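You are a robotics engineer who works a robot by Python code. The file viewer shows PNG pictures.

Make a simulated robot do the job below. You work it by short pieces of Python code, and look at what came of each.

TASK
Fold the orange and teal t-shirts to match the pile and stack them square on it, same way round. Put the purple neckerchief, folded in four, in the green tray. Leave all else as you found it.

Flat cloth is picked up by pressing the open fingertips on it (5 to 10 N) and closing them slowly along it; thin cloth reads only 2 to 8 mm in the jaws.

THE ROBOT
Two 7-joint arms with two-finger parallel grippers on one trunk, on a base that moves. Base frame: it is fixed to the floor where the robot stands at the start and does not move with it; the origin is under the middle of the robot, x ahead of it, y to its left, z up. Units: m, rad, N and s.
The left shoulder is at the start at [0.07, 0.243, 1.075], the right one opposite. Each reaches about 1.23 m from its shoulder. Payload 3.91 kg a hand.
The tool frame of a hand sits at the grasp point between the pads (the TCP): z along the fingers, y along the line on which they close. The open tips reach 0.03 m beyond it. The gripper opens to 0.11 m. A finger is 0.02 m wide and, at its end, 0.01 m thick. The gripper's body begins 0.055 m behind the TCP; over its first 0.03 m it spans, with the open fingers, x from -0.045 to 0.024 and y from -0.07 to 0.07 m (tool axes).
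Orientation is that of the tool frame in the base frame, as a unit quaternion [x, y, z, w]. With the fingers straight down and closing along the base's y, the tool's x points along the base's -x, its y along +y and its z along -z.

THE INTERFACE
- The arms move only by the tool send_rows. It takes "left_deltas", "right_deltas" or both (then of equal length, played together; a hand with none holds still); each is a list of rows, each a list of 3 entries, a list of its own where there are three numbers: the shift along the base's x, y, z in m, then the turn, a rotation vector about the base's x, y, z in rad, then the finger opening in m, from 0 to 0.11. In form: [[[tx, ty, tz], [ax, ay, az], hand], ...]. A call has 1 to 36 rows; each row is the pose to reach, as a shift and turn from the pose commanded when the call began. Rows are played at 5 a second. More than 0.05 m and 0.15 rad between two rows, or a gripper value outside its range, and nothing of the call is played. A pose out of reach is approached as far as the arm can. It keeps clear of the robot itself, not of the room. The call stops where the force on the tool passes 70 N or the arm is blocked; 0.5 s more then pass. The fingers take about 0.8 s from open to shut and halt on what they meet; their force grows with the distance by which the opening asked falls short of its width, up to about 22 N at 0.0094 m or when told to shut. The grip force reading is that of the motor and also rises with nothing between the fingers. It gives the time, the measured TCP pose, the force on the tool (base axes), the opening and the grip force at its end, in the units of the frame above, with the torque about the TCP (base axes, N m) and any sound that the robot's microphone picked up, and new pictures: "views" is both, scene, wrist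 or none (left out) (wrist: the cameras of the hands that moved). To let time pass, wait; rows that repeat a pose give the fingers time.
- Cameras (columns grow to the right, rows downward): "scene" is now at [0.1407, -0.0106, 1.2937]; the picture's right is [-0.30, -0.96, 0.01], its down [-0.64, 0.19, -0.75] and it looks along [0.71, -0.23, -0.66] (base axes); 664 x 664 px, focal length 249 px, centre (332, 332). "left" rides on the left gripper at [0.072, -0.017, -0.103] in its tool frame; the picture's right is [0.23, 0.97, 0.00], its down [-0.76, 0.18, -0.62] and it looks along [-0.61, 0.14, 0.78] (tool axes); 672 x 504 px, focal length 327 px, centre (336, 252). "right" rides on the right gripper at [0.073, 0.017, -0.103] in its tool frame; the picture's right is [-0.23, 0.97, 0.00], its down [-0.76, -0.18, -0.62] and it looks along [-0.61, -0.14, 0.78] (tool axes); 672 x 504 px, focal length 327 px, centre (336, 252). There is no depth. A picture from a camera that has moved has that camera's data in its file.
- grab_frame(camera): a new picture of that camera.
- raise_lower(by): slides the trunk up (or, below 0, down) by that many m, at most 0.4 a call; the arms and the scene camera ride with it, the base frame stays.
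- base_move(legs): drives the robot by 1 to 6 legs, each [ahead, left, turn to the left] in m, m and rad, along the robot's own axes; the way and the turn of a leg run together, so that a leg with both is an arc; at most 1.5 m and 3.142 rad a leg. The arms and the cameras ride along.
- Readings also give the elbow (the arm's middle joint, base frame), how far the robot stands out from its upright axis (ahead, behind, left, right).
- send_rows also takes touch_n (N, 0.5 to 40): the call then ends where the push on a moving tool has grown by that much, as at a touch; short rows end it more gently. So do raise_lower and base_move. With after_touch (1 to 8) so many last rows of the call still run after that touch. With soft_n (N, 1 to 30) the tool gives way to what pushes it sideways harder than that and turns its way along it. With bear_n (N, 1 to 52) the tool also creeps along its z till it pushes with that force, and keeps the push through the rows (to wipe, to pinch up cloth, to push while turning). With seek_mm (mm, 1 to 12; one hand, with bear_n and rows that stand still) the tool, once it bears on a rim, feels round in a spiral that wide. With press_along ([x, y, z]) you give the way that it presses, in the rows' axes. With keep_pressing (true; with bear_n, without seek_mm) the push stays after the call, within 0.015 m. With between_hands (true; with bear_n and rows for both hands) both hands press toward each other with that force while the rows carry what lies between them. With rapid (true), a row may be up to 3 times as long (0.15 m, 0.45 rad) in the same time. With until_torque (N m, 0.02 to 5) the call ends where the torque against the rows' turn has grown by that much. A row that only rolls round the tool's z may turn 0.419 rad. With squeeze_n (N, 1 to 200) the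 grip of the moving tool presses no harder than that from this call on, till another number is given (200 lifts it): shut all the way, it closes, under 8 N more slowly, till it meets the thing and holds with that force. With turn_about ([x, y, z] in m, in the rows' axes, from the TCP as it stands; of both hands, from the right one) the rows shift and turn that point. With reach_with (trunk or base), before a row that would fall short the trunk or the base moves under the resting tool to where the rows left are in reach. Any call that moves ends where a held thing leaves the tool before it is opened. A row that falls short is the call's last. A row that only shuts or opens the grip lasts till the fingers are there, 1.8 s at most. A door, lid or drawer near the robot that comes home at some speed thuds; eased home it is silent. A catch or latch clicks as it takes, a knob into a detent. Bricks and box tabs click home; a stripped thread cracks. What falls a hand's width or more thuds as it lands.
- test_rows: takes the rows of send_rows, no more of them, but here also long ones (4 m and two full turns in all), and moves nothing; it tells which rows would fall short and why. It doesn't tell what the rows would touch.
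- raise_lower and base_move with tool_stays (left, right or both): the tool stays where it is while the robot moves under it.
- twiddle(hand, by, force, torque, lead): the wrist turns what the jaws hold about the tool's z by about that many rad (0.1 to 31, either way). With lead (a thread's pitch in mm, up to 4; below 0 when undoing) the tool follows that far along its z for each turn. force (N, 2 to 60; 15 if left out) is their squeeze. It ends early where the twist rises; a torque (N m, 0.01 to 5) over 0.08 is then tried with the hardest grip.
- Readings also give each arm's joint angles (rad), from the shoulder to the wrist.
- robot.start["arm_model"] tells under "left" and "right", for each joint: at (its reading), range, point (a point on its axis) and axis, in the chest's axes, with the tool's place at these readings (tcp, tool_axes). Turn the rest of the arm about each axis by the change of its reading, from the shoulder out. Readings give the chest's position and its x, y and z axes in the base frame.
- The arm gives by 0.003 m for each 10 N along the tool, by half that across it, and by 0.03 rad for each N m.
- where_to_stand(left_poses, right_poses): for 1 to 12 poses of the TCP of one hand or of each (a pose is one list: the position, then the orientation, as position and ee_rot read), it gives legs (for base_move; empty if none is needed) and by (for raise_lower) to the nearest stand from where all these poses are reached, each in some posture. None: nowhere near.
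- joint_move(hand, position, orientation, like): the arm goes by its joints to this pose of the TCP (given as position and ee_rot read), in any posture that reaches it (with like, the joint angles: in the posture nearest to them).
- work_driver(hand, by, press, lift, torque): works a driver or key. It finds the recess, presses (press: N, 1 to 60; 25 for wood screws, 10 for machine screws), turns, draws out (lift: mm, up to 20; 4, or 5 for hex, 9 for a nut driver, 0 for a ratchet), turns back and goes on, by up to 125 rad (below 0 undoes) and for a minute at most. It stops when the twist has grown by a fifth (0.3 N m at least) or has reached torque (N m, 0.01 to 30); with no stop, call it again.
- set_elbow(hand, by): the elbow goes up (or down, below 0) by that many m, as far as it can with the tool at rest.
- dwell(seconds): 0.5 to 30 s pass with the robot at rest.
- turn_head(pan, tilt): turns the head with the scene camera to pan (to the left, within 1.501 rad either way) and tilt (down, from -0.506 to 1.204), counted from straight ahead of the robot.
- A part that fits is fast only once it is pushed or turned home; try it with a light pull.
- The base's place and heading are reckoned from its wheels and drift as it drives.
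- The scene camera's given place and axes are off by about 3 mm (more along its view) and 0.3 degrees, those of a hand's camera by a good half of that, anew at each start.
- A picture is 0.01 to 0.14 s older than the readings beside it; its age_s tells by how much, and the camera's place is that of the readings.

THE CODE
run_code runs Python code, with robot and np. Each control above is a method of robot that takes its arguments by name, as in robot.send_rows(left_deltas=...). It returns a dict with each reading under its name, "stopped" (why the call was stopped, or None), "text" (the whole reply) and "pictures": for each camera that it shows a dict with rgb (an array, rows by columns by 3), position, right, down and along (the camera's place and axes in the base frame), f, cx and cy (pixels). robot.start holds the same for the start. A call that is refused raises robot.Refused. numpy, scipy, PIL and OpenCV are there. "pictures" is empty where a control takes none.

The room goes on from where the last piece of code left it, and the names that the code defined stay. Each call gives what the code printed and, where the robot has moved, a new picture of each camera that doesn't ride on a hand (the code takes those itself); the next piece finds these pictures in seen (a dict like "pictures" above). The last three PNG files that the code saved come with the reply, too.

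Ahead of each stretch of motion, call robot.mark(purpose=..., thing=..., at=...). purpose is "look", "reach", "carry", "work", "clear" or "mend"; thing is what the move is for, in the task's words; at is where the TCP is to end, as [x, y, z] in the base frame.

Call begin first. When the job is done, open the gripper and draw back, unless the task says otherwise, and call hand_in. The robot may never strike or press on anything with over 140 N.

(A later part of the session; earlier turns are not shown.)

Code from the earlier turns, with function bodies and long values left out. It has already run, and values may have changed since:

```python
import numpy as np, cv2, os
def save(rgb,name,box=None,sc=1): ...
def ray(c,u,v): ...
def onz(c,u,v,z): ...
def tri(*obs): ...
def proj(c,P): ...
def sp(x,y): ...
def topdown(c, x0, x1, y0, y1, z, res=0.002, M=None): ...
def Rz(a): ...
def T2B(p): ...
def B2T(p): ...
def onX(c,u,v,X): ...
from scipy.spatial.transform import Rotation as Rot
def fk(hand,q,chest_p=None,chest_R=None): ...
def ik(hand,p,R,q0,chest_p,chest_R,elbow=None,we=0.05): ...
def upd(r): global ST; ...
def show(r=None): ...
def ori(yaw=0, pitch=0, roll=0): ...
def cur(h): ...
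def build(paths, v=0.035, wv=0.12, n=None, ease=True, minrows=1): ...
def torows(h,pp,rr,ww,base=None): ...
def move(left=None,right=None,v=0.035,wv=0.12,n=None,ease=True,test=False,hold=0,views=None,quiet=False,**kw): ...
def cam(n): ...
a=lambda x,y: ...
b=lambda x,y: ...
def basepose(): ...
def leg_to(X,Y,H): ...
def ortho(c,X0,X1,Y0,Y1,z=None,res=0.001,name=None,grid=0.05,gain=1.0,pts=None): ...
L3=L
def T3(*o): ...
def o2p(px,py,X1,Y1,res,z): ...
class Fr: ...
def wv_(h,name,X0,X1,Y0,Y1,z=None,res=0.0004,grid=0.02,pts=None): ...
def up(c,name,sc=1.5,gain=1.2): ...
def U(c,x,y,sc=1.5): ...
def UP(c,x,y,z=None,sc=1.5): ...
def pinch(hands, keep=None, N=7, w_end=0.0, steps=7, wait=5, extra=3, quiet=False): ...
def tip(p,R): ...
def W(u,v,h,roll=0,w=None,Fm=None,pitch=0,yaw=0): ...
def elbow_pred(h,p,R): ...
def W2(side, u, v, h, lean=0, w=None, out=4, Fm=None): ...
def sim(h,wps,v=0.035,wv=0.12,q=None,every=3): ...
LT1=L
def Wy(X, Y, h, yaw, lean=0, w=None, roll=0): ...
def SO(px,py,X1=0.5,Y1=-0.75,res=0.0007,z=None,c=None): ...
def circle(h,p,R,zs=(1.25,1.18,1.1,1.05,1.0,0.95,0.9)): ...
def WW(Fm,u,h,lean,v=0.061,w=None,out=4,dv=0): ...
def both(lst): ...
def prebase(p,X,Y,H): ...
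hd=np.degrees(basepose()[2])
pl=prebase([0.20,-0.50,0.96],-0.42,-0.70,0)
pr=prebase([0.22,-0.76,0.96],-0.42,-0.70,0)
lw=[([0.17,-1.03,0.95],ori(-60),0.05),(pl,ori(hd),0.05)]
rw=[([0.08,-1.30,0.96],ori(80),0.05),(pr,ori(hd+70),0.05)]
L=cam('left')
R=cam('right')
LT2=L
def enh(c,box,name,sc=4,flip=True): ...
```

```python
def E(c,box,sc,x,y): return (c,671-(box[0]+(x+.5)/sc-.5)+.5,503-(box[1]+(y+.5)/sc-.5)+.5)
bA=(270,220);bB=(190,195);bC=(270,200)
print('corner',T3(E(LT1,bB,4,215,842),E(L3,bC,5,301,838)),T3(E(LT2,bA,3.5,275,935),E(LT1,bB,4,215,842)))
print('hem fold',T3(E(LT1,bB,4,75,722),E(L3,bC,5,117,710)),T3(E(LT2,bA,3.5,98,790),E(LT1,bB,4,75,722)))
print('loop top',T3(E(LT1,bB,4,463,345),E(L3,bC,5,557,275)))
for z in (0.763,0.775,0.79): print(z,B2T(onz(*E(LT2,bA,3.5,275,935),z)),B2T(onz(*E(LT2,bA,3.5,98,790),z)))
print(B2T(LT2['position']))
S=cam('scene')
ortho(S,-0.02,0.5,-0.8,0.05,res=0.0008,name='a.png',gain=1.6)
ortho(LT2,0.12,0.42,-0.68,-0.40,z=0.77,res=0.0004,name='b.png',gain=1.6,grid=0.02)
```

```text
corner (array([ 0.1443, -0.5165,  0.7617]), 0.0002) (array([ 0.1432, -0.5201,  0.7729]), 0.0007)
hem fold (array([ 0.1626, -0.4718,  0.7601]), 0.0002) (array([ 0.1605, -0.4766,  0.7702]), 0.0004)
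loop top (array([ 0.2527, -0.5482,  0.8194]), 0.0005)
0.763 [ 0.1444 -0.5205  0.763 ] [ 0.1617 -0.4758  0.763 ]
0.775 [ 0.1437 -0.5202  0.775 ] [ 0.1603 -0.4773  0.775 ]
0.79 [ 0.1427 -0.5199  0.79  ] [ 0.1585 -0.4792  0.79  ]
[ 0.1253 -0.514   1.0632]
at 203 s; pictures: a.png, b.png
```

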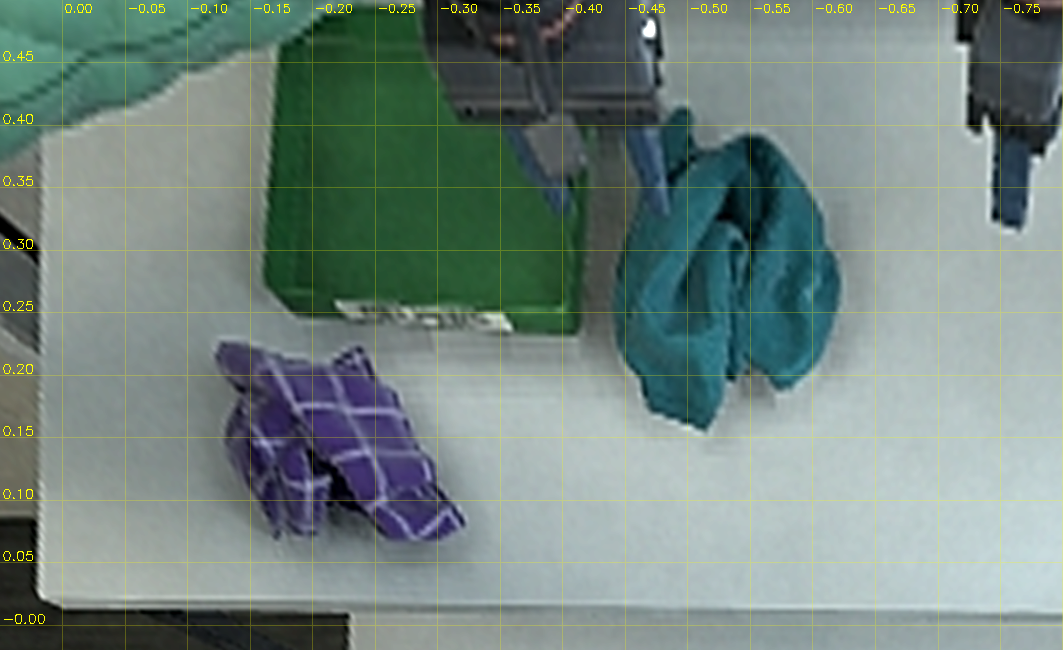

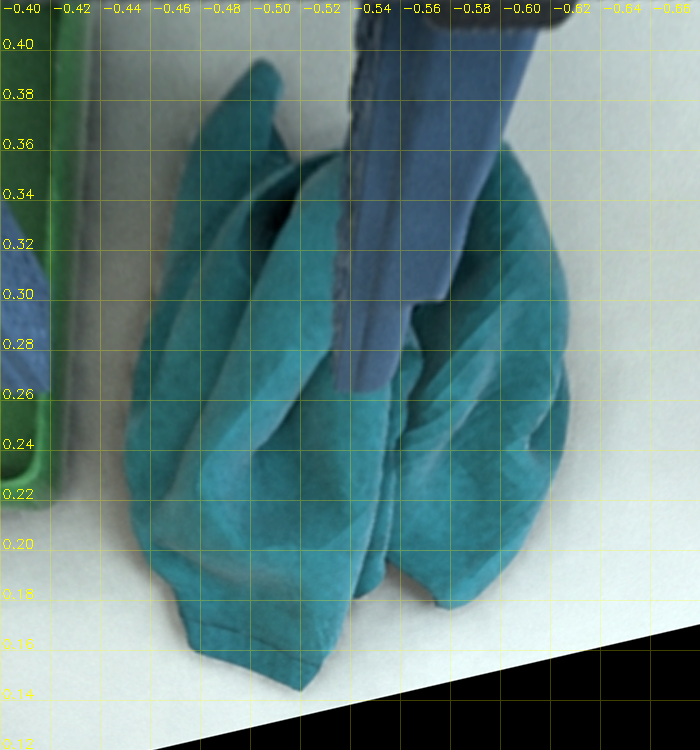

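```python
OR=ori(69)
robot.mark(purpose="reach",thing="teal t-shirt",at=list(T2B([0.169,-0.5125,0.795])))
lw=[([0.14,-0.34,0.97],ori(-30),0.05),([0.08,-0.26,0.97],ori(-60),0.05)]
rw=[([0.17,-0.60,0.93],OR,0.032),([0.168,-0.5125,0.845],OR,0.032)]
move(left=lw,right=rw,test=True)
r=move(left=lw,right=rw,v=0.03)
R=cam('right'); up(R,'r.png',1.5,1.5)
ortho(R,0.10,0.26,-0.60,-0.42,z=0.764,res=0.0003,name='b.png',gain=1.6,grid=0.02)
```

```text
11 every row is in reach
left T [ 0.08   -0.2599  0.9703] z [ 0. -0. -1.] y [ 0.87  0.5  -0.  ] w 0.0506 F [0.0, 0.2, 0.4] g 0.1 elb [-0.26  0.07  1.31] q [ 0.87  1.44 -1.32  2.26  1.2  -1.28 -0.19]
right T [ 0.1683 -0.5122  0.8451] z [-0.  0. -1.] y [-0.93  0.36  0.  ] w 0.0334 F [-0.1, 0.2, 0.4] g 0.0 elb [ 0.05 -1.    1.01] q [ 0.82  0.18 -1.38  1.69  0.83 -1.66  0.19]
stopped None t 206.2 trunk [-0.82, 0.12] out [0.65, 0.27, 0.86, 0.37]
at 206 s; pictures: scene, r.png, b.png
```

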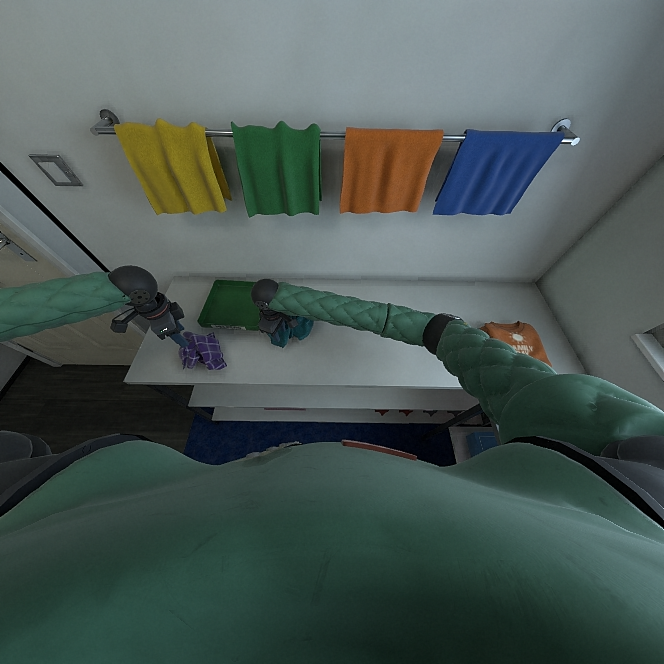

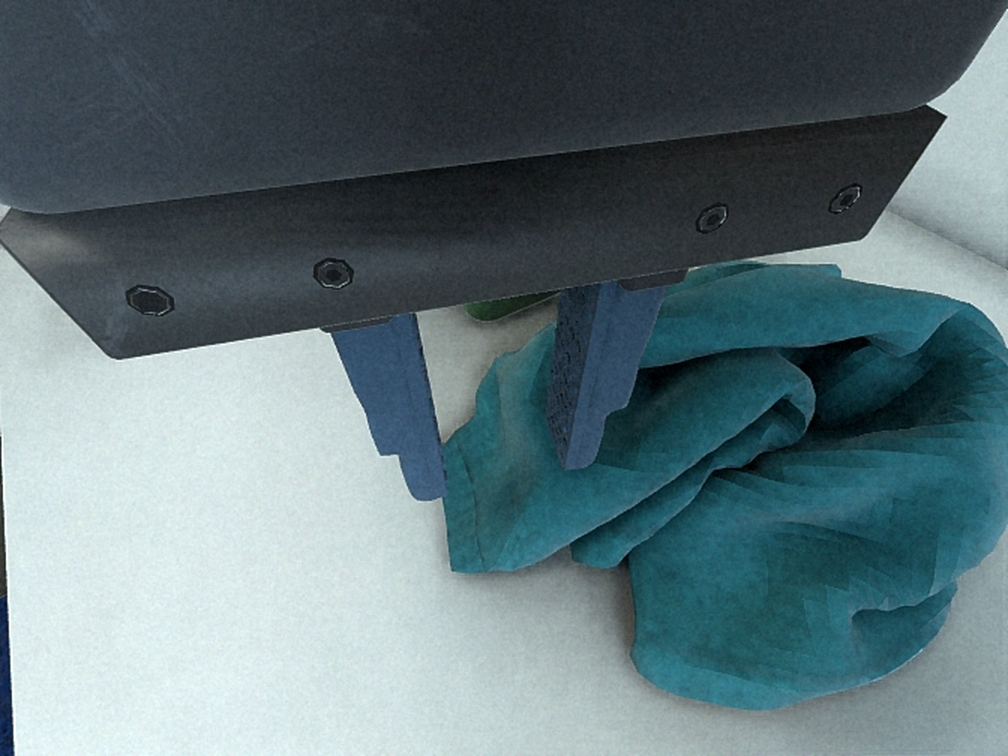

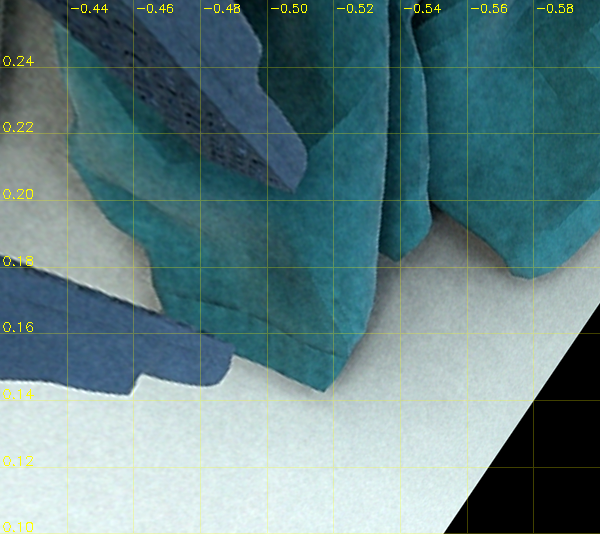

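```python
r=move(right=[([0.1662,-0.5065,0.799],OR,0.028)],v=0.014,quiet=True)
r=pinch(['right'],{'right':-1},steps=6,wait=3,extra=2)
R=cam('right'); up(R,'r0.png',1.2,1.5)
robot.mark(purpose="work",thing="teal t-shirt",at=list(T2B([0.14,-0.82,1.28])))
r=move(right=[([0.178,-0.52,0.85],OR,None),([0.19,-0.56,0.93],ori(75),None)],v=0.025)
R=cam('right'); up(R,'r.png',1.2,1.5)
```

```text
left T [ 0.0802 -0.2601  0.9703] z [ 0. -0. -1.] y [0.87 0.5  0.  ] w 0.0506 F [0.0, 0.1, 0.3] g 0.1 elb [-0.26  0.07  1.31] q [ 0.87  1.44 -1.32  2.26  1.21 -1.29 -0.19]
right T [ 0.1768 -0.5104  0.7974] z [ 0. -0. -1.] y [-0.93  0.36 -0.  ] w 0.0051 F [-0.9, -0.8, 6.4] g 4.3 elb [ 0.04 -1.    1.  ] q [ 0.8   0.17 -1.4   1.6   0.8  -1.59  0.16]
stopped None t 215.0 trunk [-0.82, 0.12] out [0.66, 0.27, 0.86, 0.37]
left T [ 0.0803 -0.26    0.9704] z [ 0. -0. -1.] y [0.87 0.5  0.  ] w 0.0506 F [-0.1, 0.0, 0.3] g 0.0 elb [-0.27  0.07  1.31] q [ 0.87  1.44 -1.32  2.26  1.2  -1.28 -0.19]
right T [ 0.1897 -0.5603  0.9279] z [-0. -0. -1.] y [-0.97  0.25  0.  ] w 0.0022 F [-0.4, 0.4, -0.4] g 22.2 elb [ 0.07 -1.05  1.05] q [ 0.9   0.26 -1.32  1.81  0.94 -1.74  0.09]
stopped None t 216.9 trunk [-0.82, 0.12] out [0.67, 0.27, 0.86, 0.42]
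at 217 s; pictures: scene, r0.png, r.png
```

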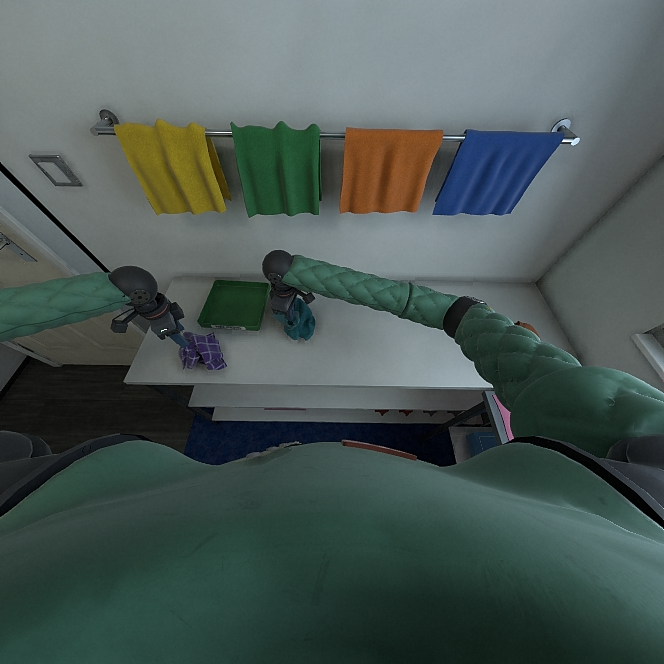

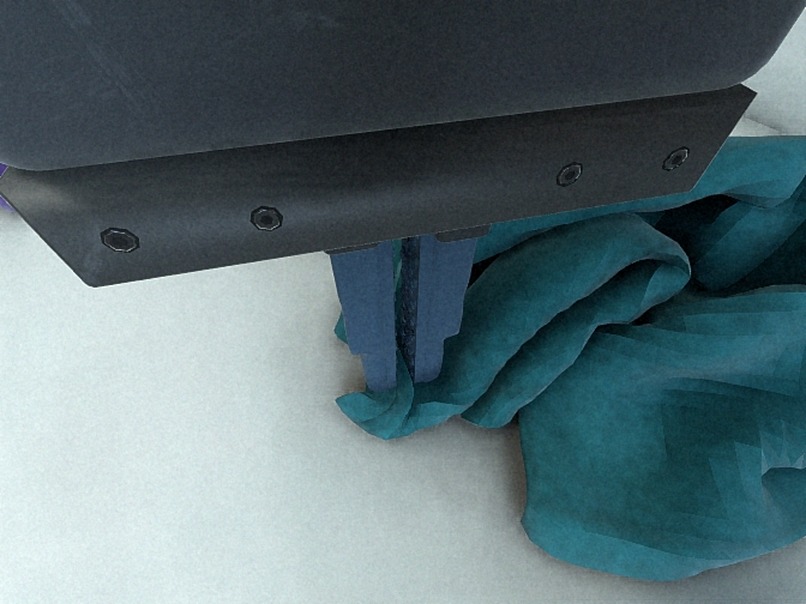

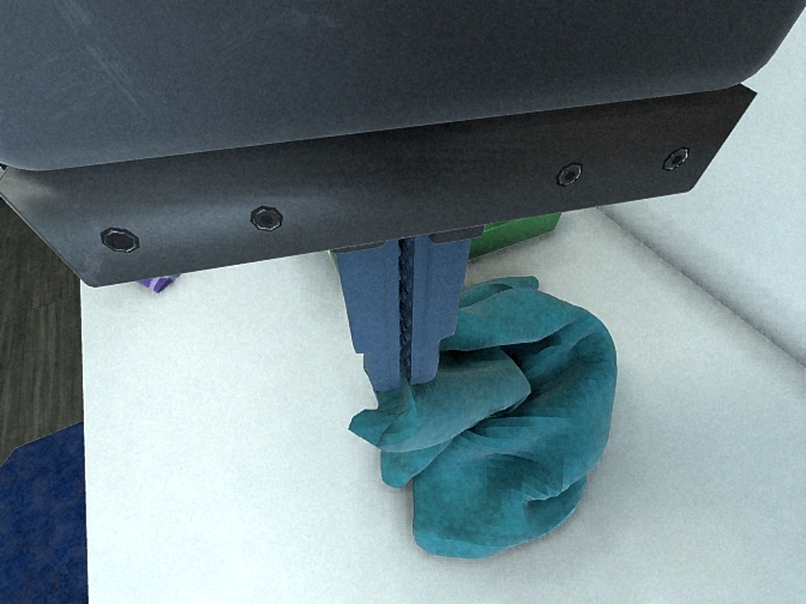

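```python
rw=[Wy(0.20,-0.64,0.28,85,0,None,15),Wy(0.18,-0.74,0.42,90,0,None,35),Wy(0.16,-0.78,0.52,90,0,None,45)]
sim('right',rw,every=4); move(right=rw,test=True)
r=move(right=rw,v=0.035)
S=cam('scene'); enh(S,(280,130,460,380),'a.png',4,False)
R=cam('right'); up(R,'r.png',1.2,1.5)
```

```text
0 [ 0.19 -0.57  0.95] q [ 0.91  0.27 -1.31  1.81  0.97 -1.74  0.06] e 0.0 elb [ 0.08 -1.06  1.06]
4 [ 0.2  -0.63  1.04] q [ 0.94  0.41 -1.16  1.98  1.11 -1.69 -0.07] e 0.0 elb [ 0.07 -1.13  1.09]
8 [ 0.19 -0.72  1.16] q [ 0.91  0.61 -0.92  2.15  1.35 -1.57 -0.22] e 0.0 elb [ 0.03 -1.23  1.11]
12 [ 0.17 -0.79  1.26] q [ 0.89  0.73 -0.69  2.24  1.6  -1.48 -0.28] e 0.0 elb [-0.01 -1.29  1.13]
14 [ 0.16 -0.8   1.3 ] q [ 0.9   0.76 -0.62  2.26  1.69 -1.45 -0.28] e 0.0 elb [-0.01 -1.3   1.14]
15 every row is in reach
left T [ 0.0802 -0.2601  0.9702] z [ 0. -0. -1.] y [0.87 0.5  0.  ] w 0.0506 F [-0.4, 0.4, 0.3] g 0.1 elb [-0.27  0.07  1.32] q [ 0.87  1.44 -1.32  2.26  1.21 -1.28 -0.19]
right T [ 0.1607 -0.8014  1.3026] z [ 0.    0.71 -0.71] y [-1.  0. -0.] w 0.0022 F [0.5, 0.0, -0.5] g 22.1 elb [-0.02 -1.31  1.15] q [ 0.9   0.79 -0.61  2.27  1.7  -1.43 -0.28]
stopped None t 224.8 trunk [-0.82, 0.12] out [0.64, 0.27, 0.86, 0.71]
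at 225 s; pictures: scene, a.png, r.png
```

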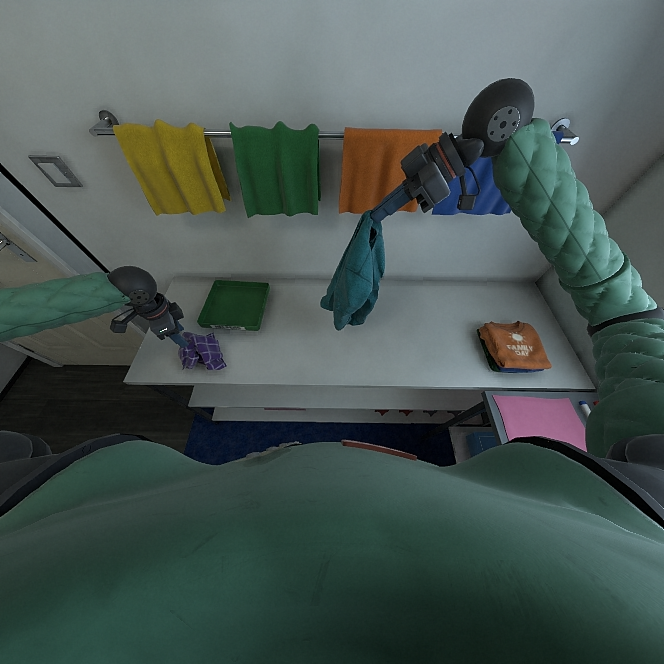

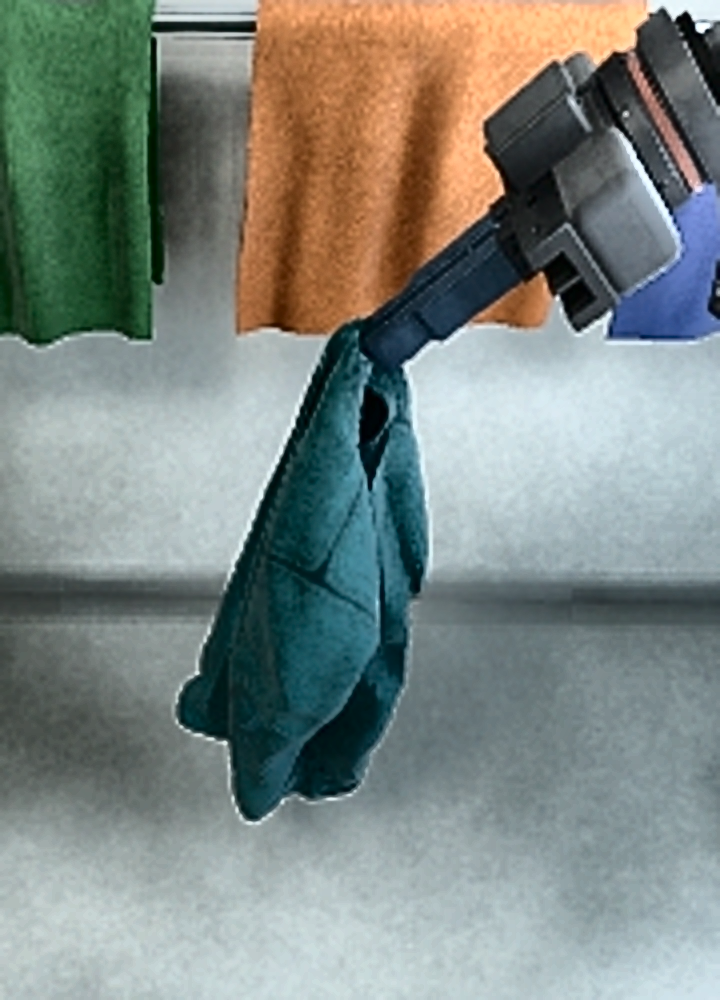

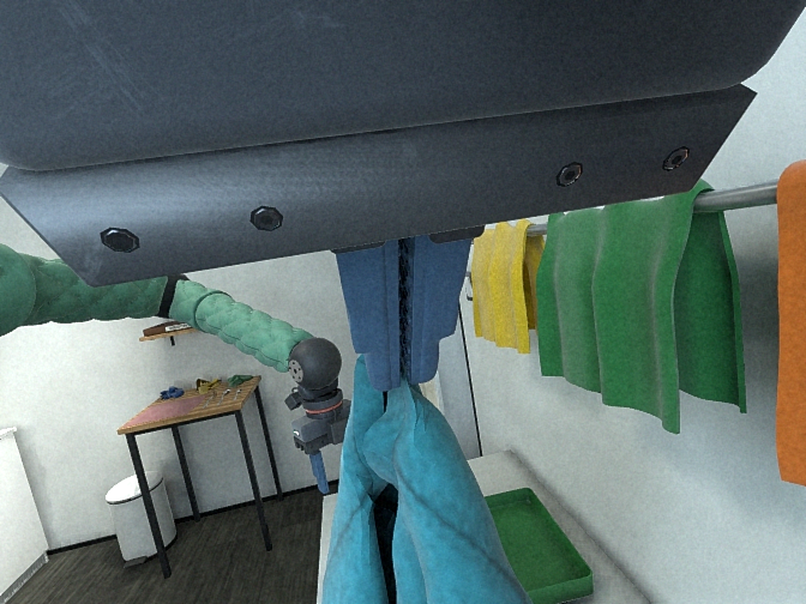

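```python
print(onX(S,343,331,0.15),onX(S,322,305,0.15),onX(S,360,325,0.15))
def look(p,d,xdir=(0,0,1)):
    z=np.array(d,float); z/=np.linalg.norm(z); x=np.array(xdir,float); x=x-z*(x@z); x/=np.linalg.norm(x)
    return np.c_[x,np.cross(z,x),z]
Rl=look(None,(0.25,-0.95,-0.15))
lw=[([0.04,-0.36,1.02],Rot.from_rotvec([-0.6,0,0]).as_matrix()@ori(-70),0.05),([0.05,-0.50,1.06],Rl,0.06)]
sim('left',lw,every=4); move(left=lw,test=True)
```

```text
[ 0.15   -0.7354  0.8846] [ 0.15   -0.6707  1.021 ] [ 0.15   -0.7879  0.92  ]
0 [ 0.08 -0.27  0.98] q [ 0.86  1.45 -1.32  2.25  1.26 -1.21 -0.25] e 0.0 elb [-0.27  0.07  1.33]
4 [ 0.05 -0.33  1.01] q [ 0.85  1.51 -1.31  2.31  1.5  -0.99 -0.42] e 0.0 elb [-0.29  0.07  1.35]
8 [ 0.04 -0.37  1.02] q [ 0.84  1.5  -1.3   2.3   1.81 -0.89 -0.55] e 0.0 elb [-0.29  0.07  1.34]
12 [ 0.04 -0.41  1.03] q [ 0.86  1.43 -1.3   2.26  2.01 -0.95 -0.22] e 0.0 elb [-0.26  0.06  1.32]
16 [ 0.04 -0.44  1.04] q [ 0.85  1.38 -1.31  2.23  2.23 -0.93  0.1 ] e 0.0 elb [-0.24  0.06  1.3 ]
20 [ 0.04 -0.47  1.05] q [ 0.82  1.36 -1.33  2.22  2.45 -0.84  0.37] e 0.0 elb [-0.24  0.05  1.29]
24 [ 0.04 -0.49  1.06] q [ 0.78  1.36 -1.35  2.24  2.67 -0.69  0.6 ] e 0.0 elb [-0.24  0.05  1.28]
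28 [ 0.05 -0.5   1.06] q [ 0.7   1.37 -1.32  2.27  2.86 -0.54  0.78] e 0.0 elb [-0.25  0.06  1.28]
32 [ 0.05 -0.5   1.06] q [ 0.34  1.35 -0.97  2.31  2.86 -0.42  1.06] e 0.0 elb [-0.28  0.05  1.25]
34 [ 0.05 -0.5   1.06] q [ 0.25  1.35 -0.88  2.33  2.86 -0.36  1.17] e 0.0 elb [-0.29  0.05  1.25]
35 every row is in reach
at 229 s; pictures: scene
```

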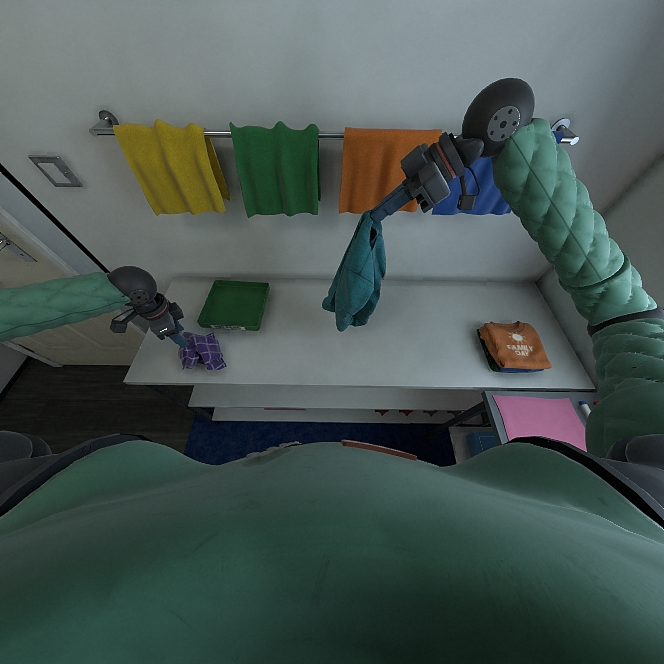

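```python
robot.mark(purpose="reach",thing="teal t-shirt",at=list(T2B([0.13,-0.46,1.10])))
lw=[Wy(0.13,-0.485,0.32,-90,0,0.11,-57)]
move(left=lw,test=True)
r=move(left=lw,v=0.035)
L=cam('left'); up(L,'l.png',1.8,1.5); S=cam('scene'); enh(S,(280,180,420,350),'a.png',6,False)
```

```text
11 every row is in reach
left T [ 0.13   -0.4595  1.0971] z [-0.   -0.84 -0.54] y [ 1.    0.   -0.01] w 0.11 F [-0.3, 0.2, 0.4] g 0.1 elb [-0.22  0.06  1.28] q [ 0.86  1.32 -1.17  2.22  2.13 -0.77 -1.11]
right T [ 0.16   -0.801   1.3026] z [ 0.    0.71 -0.71] y [-1.  0. -0.] w 0.0022 F [0.0, 0.0, -0.2] g 22.4 elb [-0.02 -1.31  1.15] q [ 0.9   0.79 -0.61  2.28  1.7  -1.43 -0.28]
stopped None t 231.6 trunk [-0.82, 0.12] out [0.64, 0.27, 0.85, 0.7]
at 232 s; pictures: scene, l.png, a.png
```

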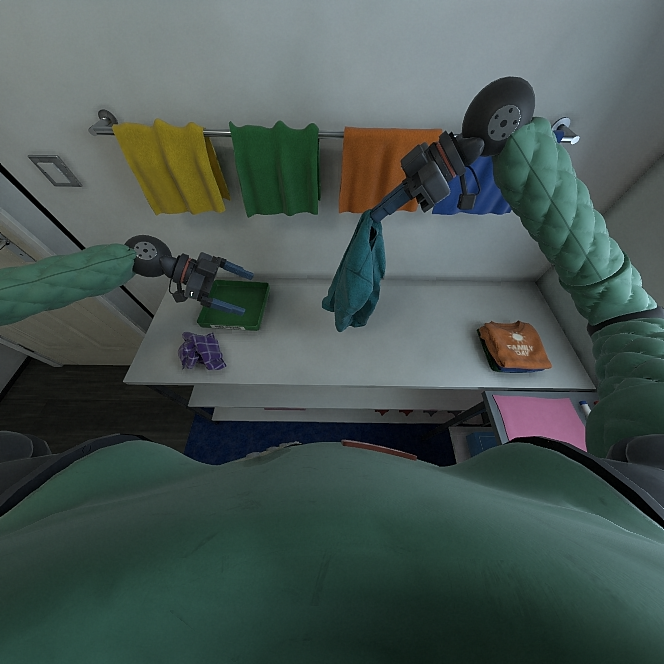

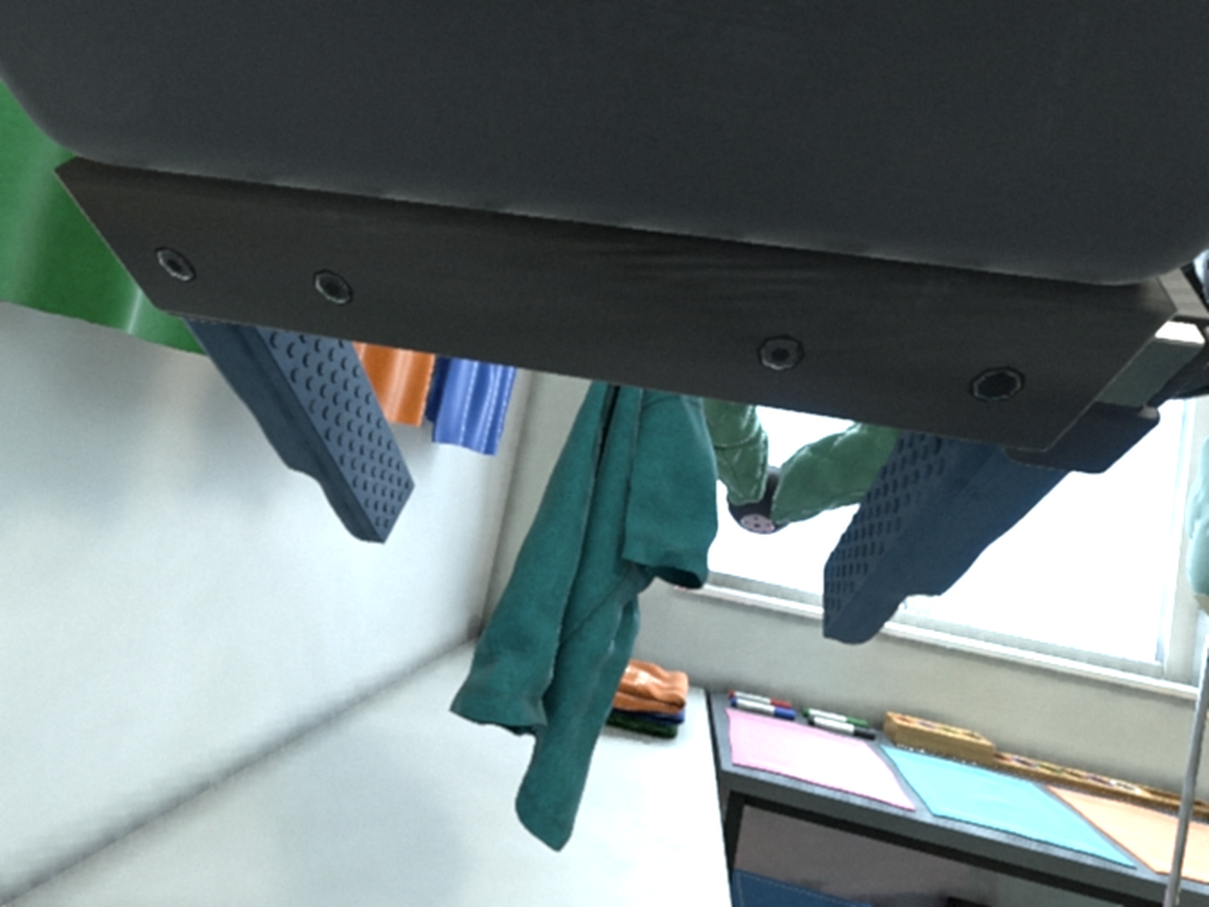

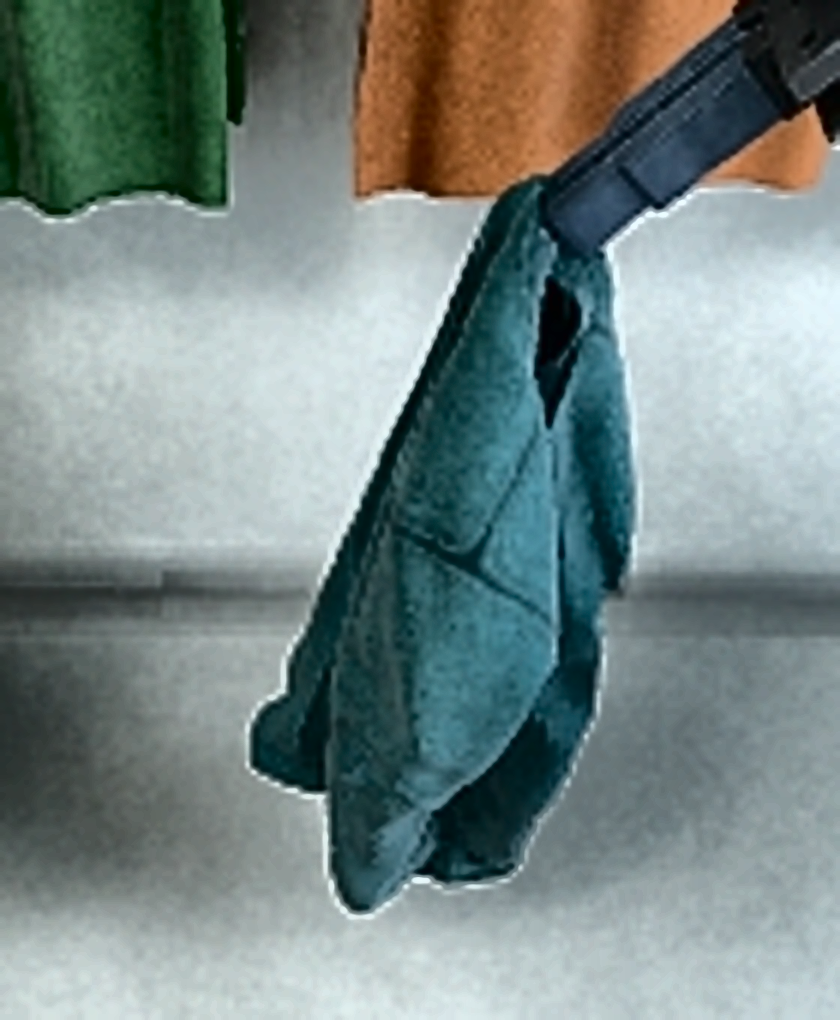

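```python
LH=L; SH=S
enh(L,(235,205,415,485),'a.png',3.6)
enh(L,(240,360,370,480),'b.png',7)
print('low',T3(U(L,558,850,1.8),(S,280+460/6,180+880/6)),T3(U(L,558,850,1.8),(S,280+360/6,180+912/6)),T3(U(L,558,850,1.8),(S,280+515/6,180+875/6)))
print('prot',T3(U(L,451,710,1.8),(S,280+252/6,180+745/6)),T3(U(L,546,723,1.8),(S,280+252/6,180+745/6)))
print('sleeve',T3(U(L,703,586,1.8),(S,280+360/6,180+912/6)),T3(U(L,623,558,1.8),(S,280+360/6,180+912/6)))
```

```text
low (array([ 0.1672, -0.7798,  0.8534]), 0.0173) (array([ 0.1506, -0.7256,  0.8732]), 0.0019) (array([ 0.1739, -0.8118,  0.8394]), 0.0226)
prot (array([ 0.2133, -0.6676,  0.9567]), 0.0073) (array([ 0.1734, -0.6677,  0.9754]), 0.0122)
sleeve (array([ 0.0717, -0.7222,  1.0416]), 0.0217) (array([ 0.1045, -0.7198,  1.0358]), 0.0462)
at 232 s; pictures: a.png, b.png
```

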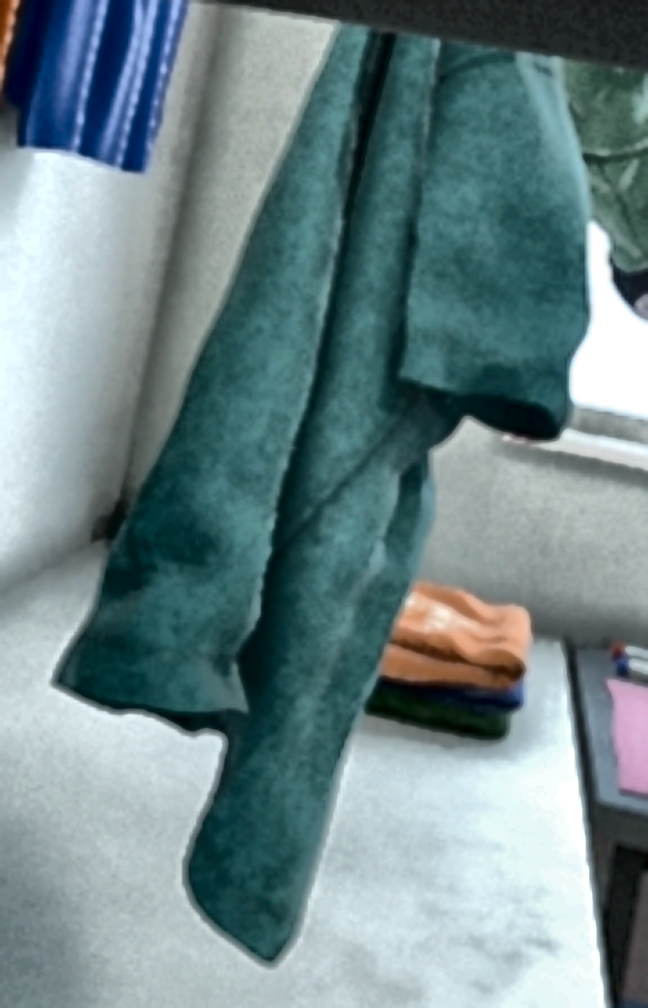

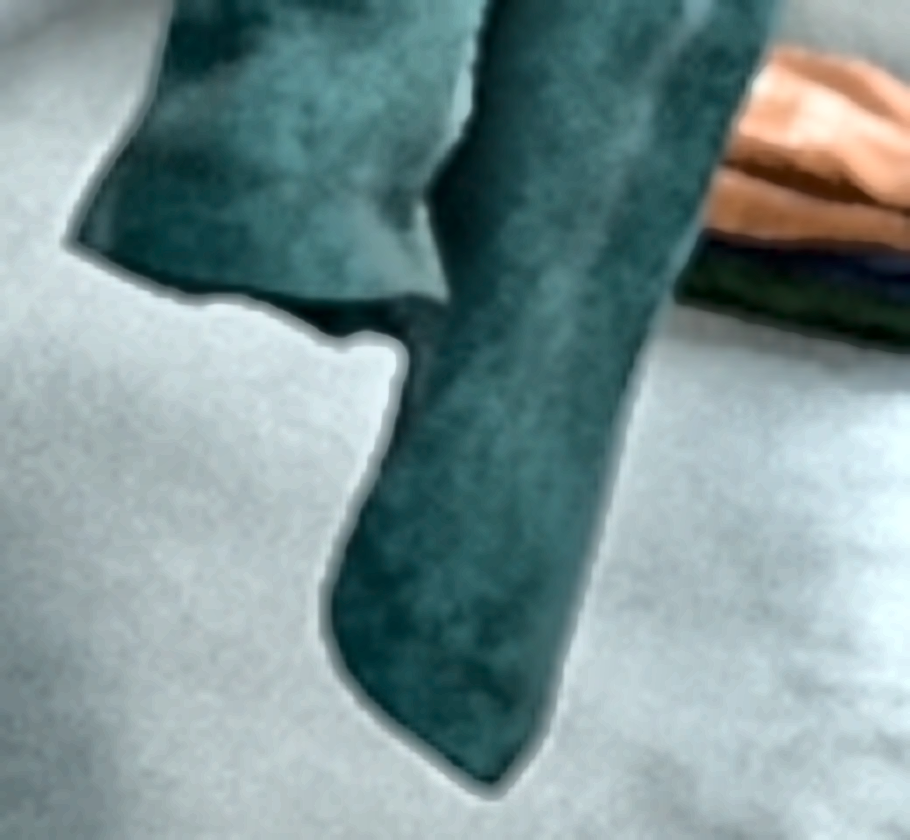

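```python
robot.mark(purpose="work",thing="teal t-shirt",at=list(T2B([0.20,-0.60,0.82])))
rw=[Wy(0.19,-0.93,0.49,90,0,None,38),Wy(0.20,-1.03,0.44,90,0,None,32)]
lw=[Wy(0.10,-0.40,0.30,-90,0,0.08,-45),Wy(0.08,-0.32,0.24,-90,0,0.04,-30)]
rw2=[Wy(0.20,-0.97,0.375,90,0,None,28),Wy(0.20,-0.80,0.21,90,0,None,14),Wy(0.20,-0.66,0.075,90,0,None,3),Wy(0.20,-0.61,0.025,90,0,None,0)]
sim('right',rw+rw2,every=4); move(right=rw+rw2,test=True)
r=move(left=lw,right=rw,v=0.03)
L=cam('left'); up(L,'l0.png',1.5,1.5)
r=move(right=rw2,v=0.03)
S=cam('scene'); ortho(S,-0.02,0.5,-1.2,-0.45,res=0.0007,name='a.png',gain=1.7)
L=cam('left'); up(L,'l.png',1.5,1.5)
```

```text
0 [ 0.16 -0.82  1.3 ] q [ 0.91  0.79 -0.62  2.25  1.71 -1.46 -0.3 ] e 0.0 elb [-0.02 -1.32  1.15]
4 [ 0.18 -0.91  1.28] q [ 0.85  0.93 -0.55  2.19  1.79 -1.52 -0.47] e 0.0 elb [-0.07 -1.37  1.17]
8 [ 0.2  -1.04  1.24] q [ 0.73  1.13 -0.5   2.1   1.82 -1.56 -0.73] e 0.0 elb [-0.16 -1.43  1.21]
12 [ 0.2  -0.97  1.15] q [ 0.71  1.01 -0.65  2.15  1.56 -1.55 -0.64] e 0.0 elb [-0.13 -1.4   1.16]
16 [ 0.2  -0.86  1.05] q [ 0.73  0.8  -0.86  2.13  1.26 -1.61 -0.49] e 0.0 elb [-0.07 -1.32  1.09]
20 [ 0.2  -0.76  0.96] q [ 0.73  0.6  -1.05  2.02  1.02 -1.66 -0.4 ] e 0.0 elb [-0.02 -1.23  1.04]
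24 [ 0.2  -0.67  0.88] q [ 0.73  0.43 -1.18  1.85  0.86 -1.68 -0.35] e 0.0 elb [ 0.   -1.14  1.01]
28 [ 0.2  -0.61  0.82] q [ 0.73  0.3  -1.26  1.69  0.78 -1.66 -0.34] e 0.0 elb [ 0.01 -1.07  0.99]
29 every row is in reach
left T [ 0.0802 -0.3051  1.027 ] z [-0.   -0.5  -0.87] y [ 1. -0.  0.] w 0.0396 F [-0.1, 0.2, 0.2] g 0.1 elb [-0.3   0.08  1.34] q [ 0.81  1.53 -1.21  2.23  1.76 -0.96 -1.04]
right T [ 0.2001 -1.0459  1.2261] z [-0.    0.53 -0.85] y [-1. -0.  0.] w 0.0022 F [0.3, 0.1, -0.3] g 22.1 elb [-0.18 -1.43  1.22] q [ 0.68  1.16 -0.48  2.1   1.82 -1.54 -0.77]
stopped None t 235.1 trunk [-0.82, 0.12] out [0.68, 0.27, 0.87, 0.83]
left T [ 0.0802 -0.3042  1.0264] z [-0.   -0.5  -0.87] y [ 1. -0. -0.] w 0.0396 F [0.0, -0.1, 0.1] g 0.1 elb [-0.3   0.08  1.34] q [ 0.81  1.53 -1.21  2.24  1.75 -0.96 -1.03]
right T [ 0.2004 -0.6095  0.8156] z [-0.    0.01 -1.  ] y [-1.  0.  0.] w 0.0022 F [0.1, -0.1, 0.4] g 21.9 elb [ 0.   -1.08  0.99] q [ 0.72  0.31 -1.25  1.72  0.78 -1.66 -0.34]
stopped None t 240.9 trunk [-0.82, 0.12] out [0.68, 0.27, 0.87, 0.46]
at 241 s; pictures: scene, l0.png, a.png, l.png
```

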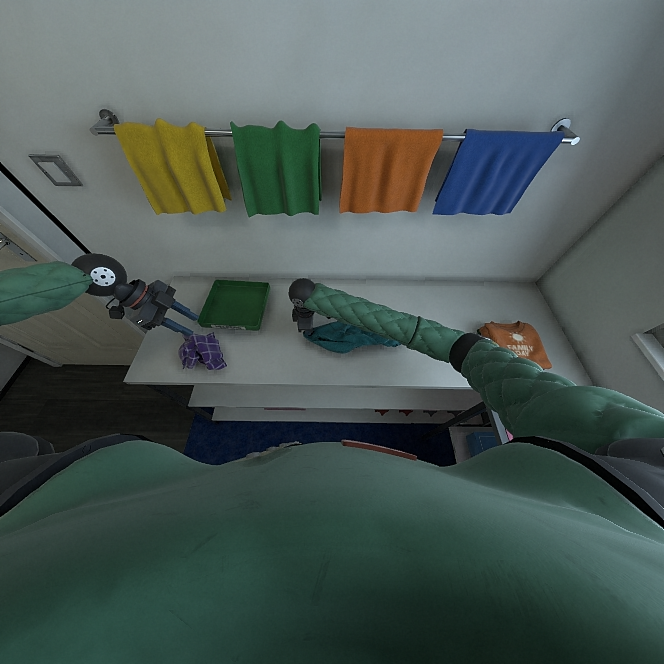

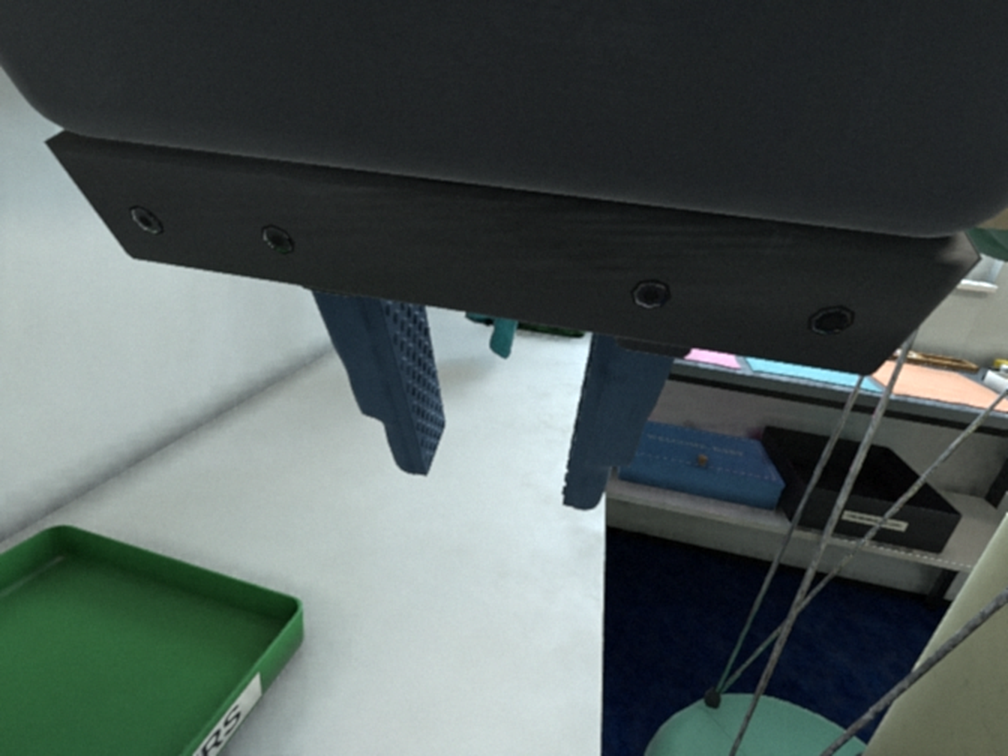

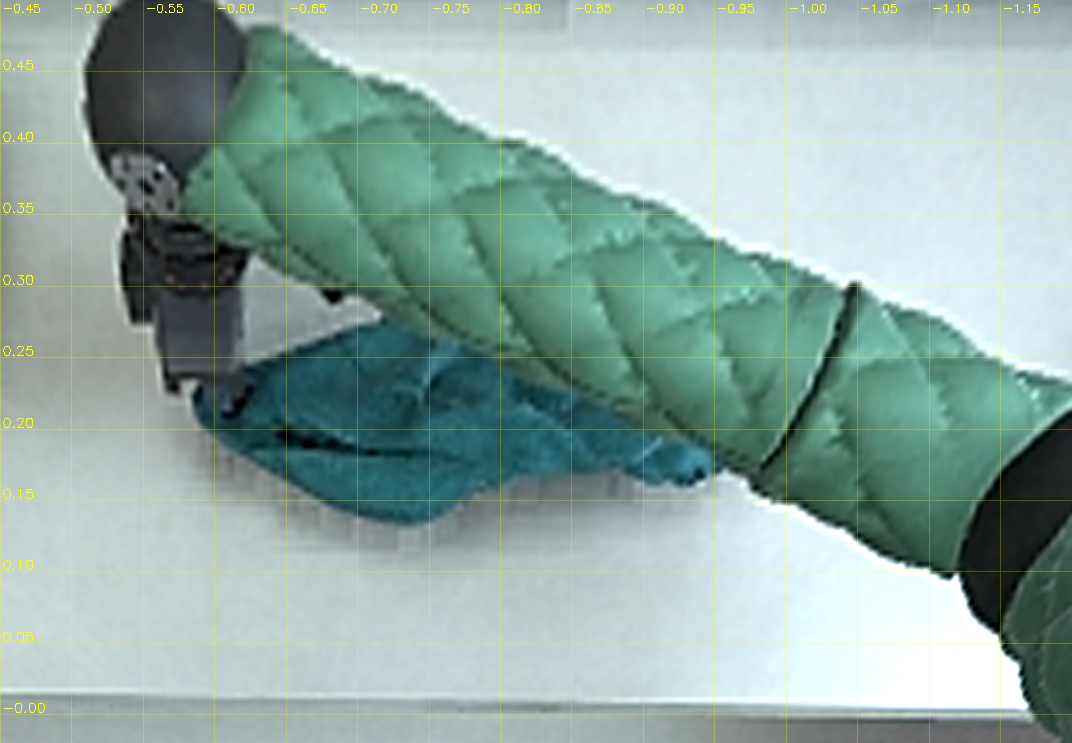

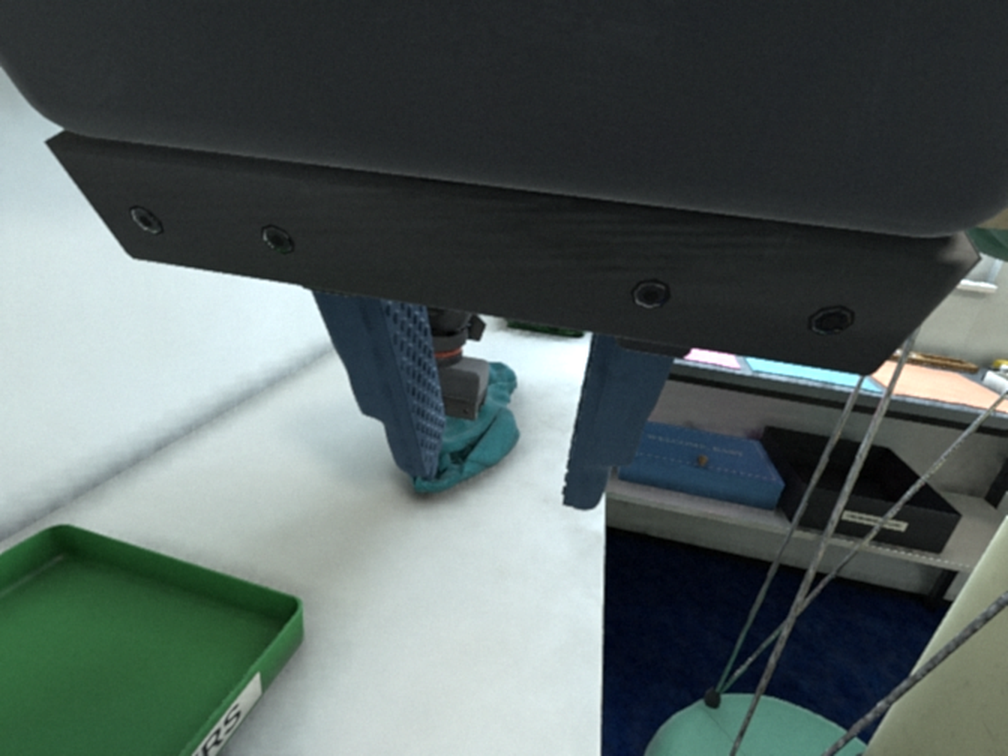

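```python
robot.mark(purpose="reach",thing="teal t-shirt",at=list(T2B([0.2,-1.0,0.94])))
r=move(right=[Wy(0.20,-0.608,0.027,90,0,0.035)],n=3,quiet=True)
r=move(right=[Wy(0.20,-0.62,0.10,90,0,0.05),Wy(0.19,-0.80,0.17,90,0,0.08)],left=[Wy(0.08,-0.40,0.22,-70,0,0.04,-15),Wy(0.08,-0.50,0.19,-50,0,0.04,0)],v=0.035,quiet=True)
R1=cam('right'); up(R1,'r1.png',1.5,1.5)
r=move(right=[Wy(0.19,-1.0,0.16,90,0,0.09)],v=0.035)
R2=cam('right'); up(R2,'r2.png',1.5,1.5)
S=cam('scene'); ortho(S,-0.02,0.5,-1.2,-0.45,res=0.0007,name='a.png',gain=1.7)
```

```text
left T [ 0.0796 -0.5014  0.9818] z [ 0. -0. -1.] y [0.77 0.64 0.  ] w 0.0396 F [-0.2, 0.1, 0.1] g 0.2 elb [-0.09 -0.03  1.18] q [ 0.92  0.99 -1.35  2.35  1.08 -1.58  0.44]
right T [ 0.1897 -1.001   0.9514] z [-0.   -0.01 -1.  ] y [-1.  0.  0.] w 0.0891 F [0.3, 0.3, 0.5] g 0.1 elb [-0.14 -1.39  1.15] q [ 0.69  1.02 -1.    2.1   1.09 -1.6  -0.62]
stopped None t 247.1 trunk [-0.82, 0.12] out [0.67, 0.27, 0.76, 0.78]
at 247 s; pictures: scene, r1.png, r2.png, a.png
```

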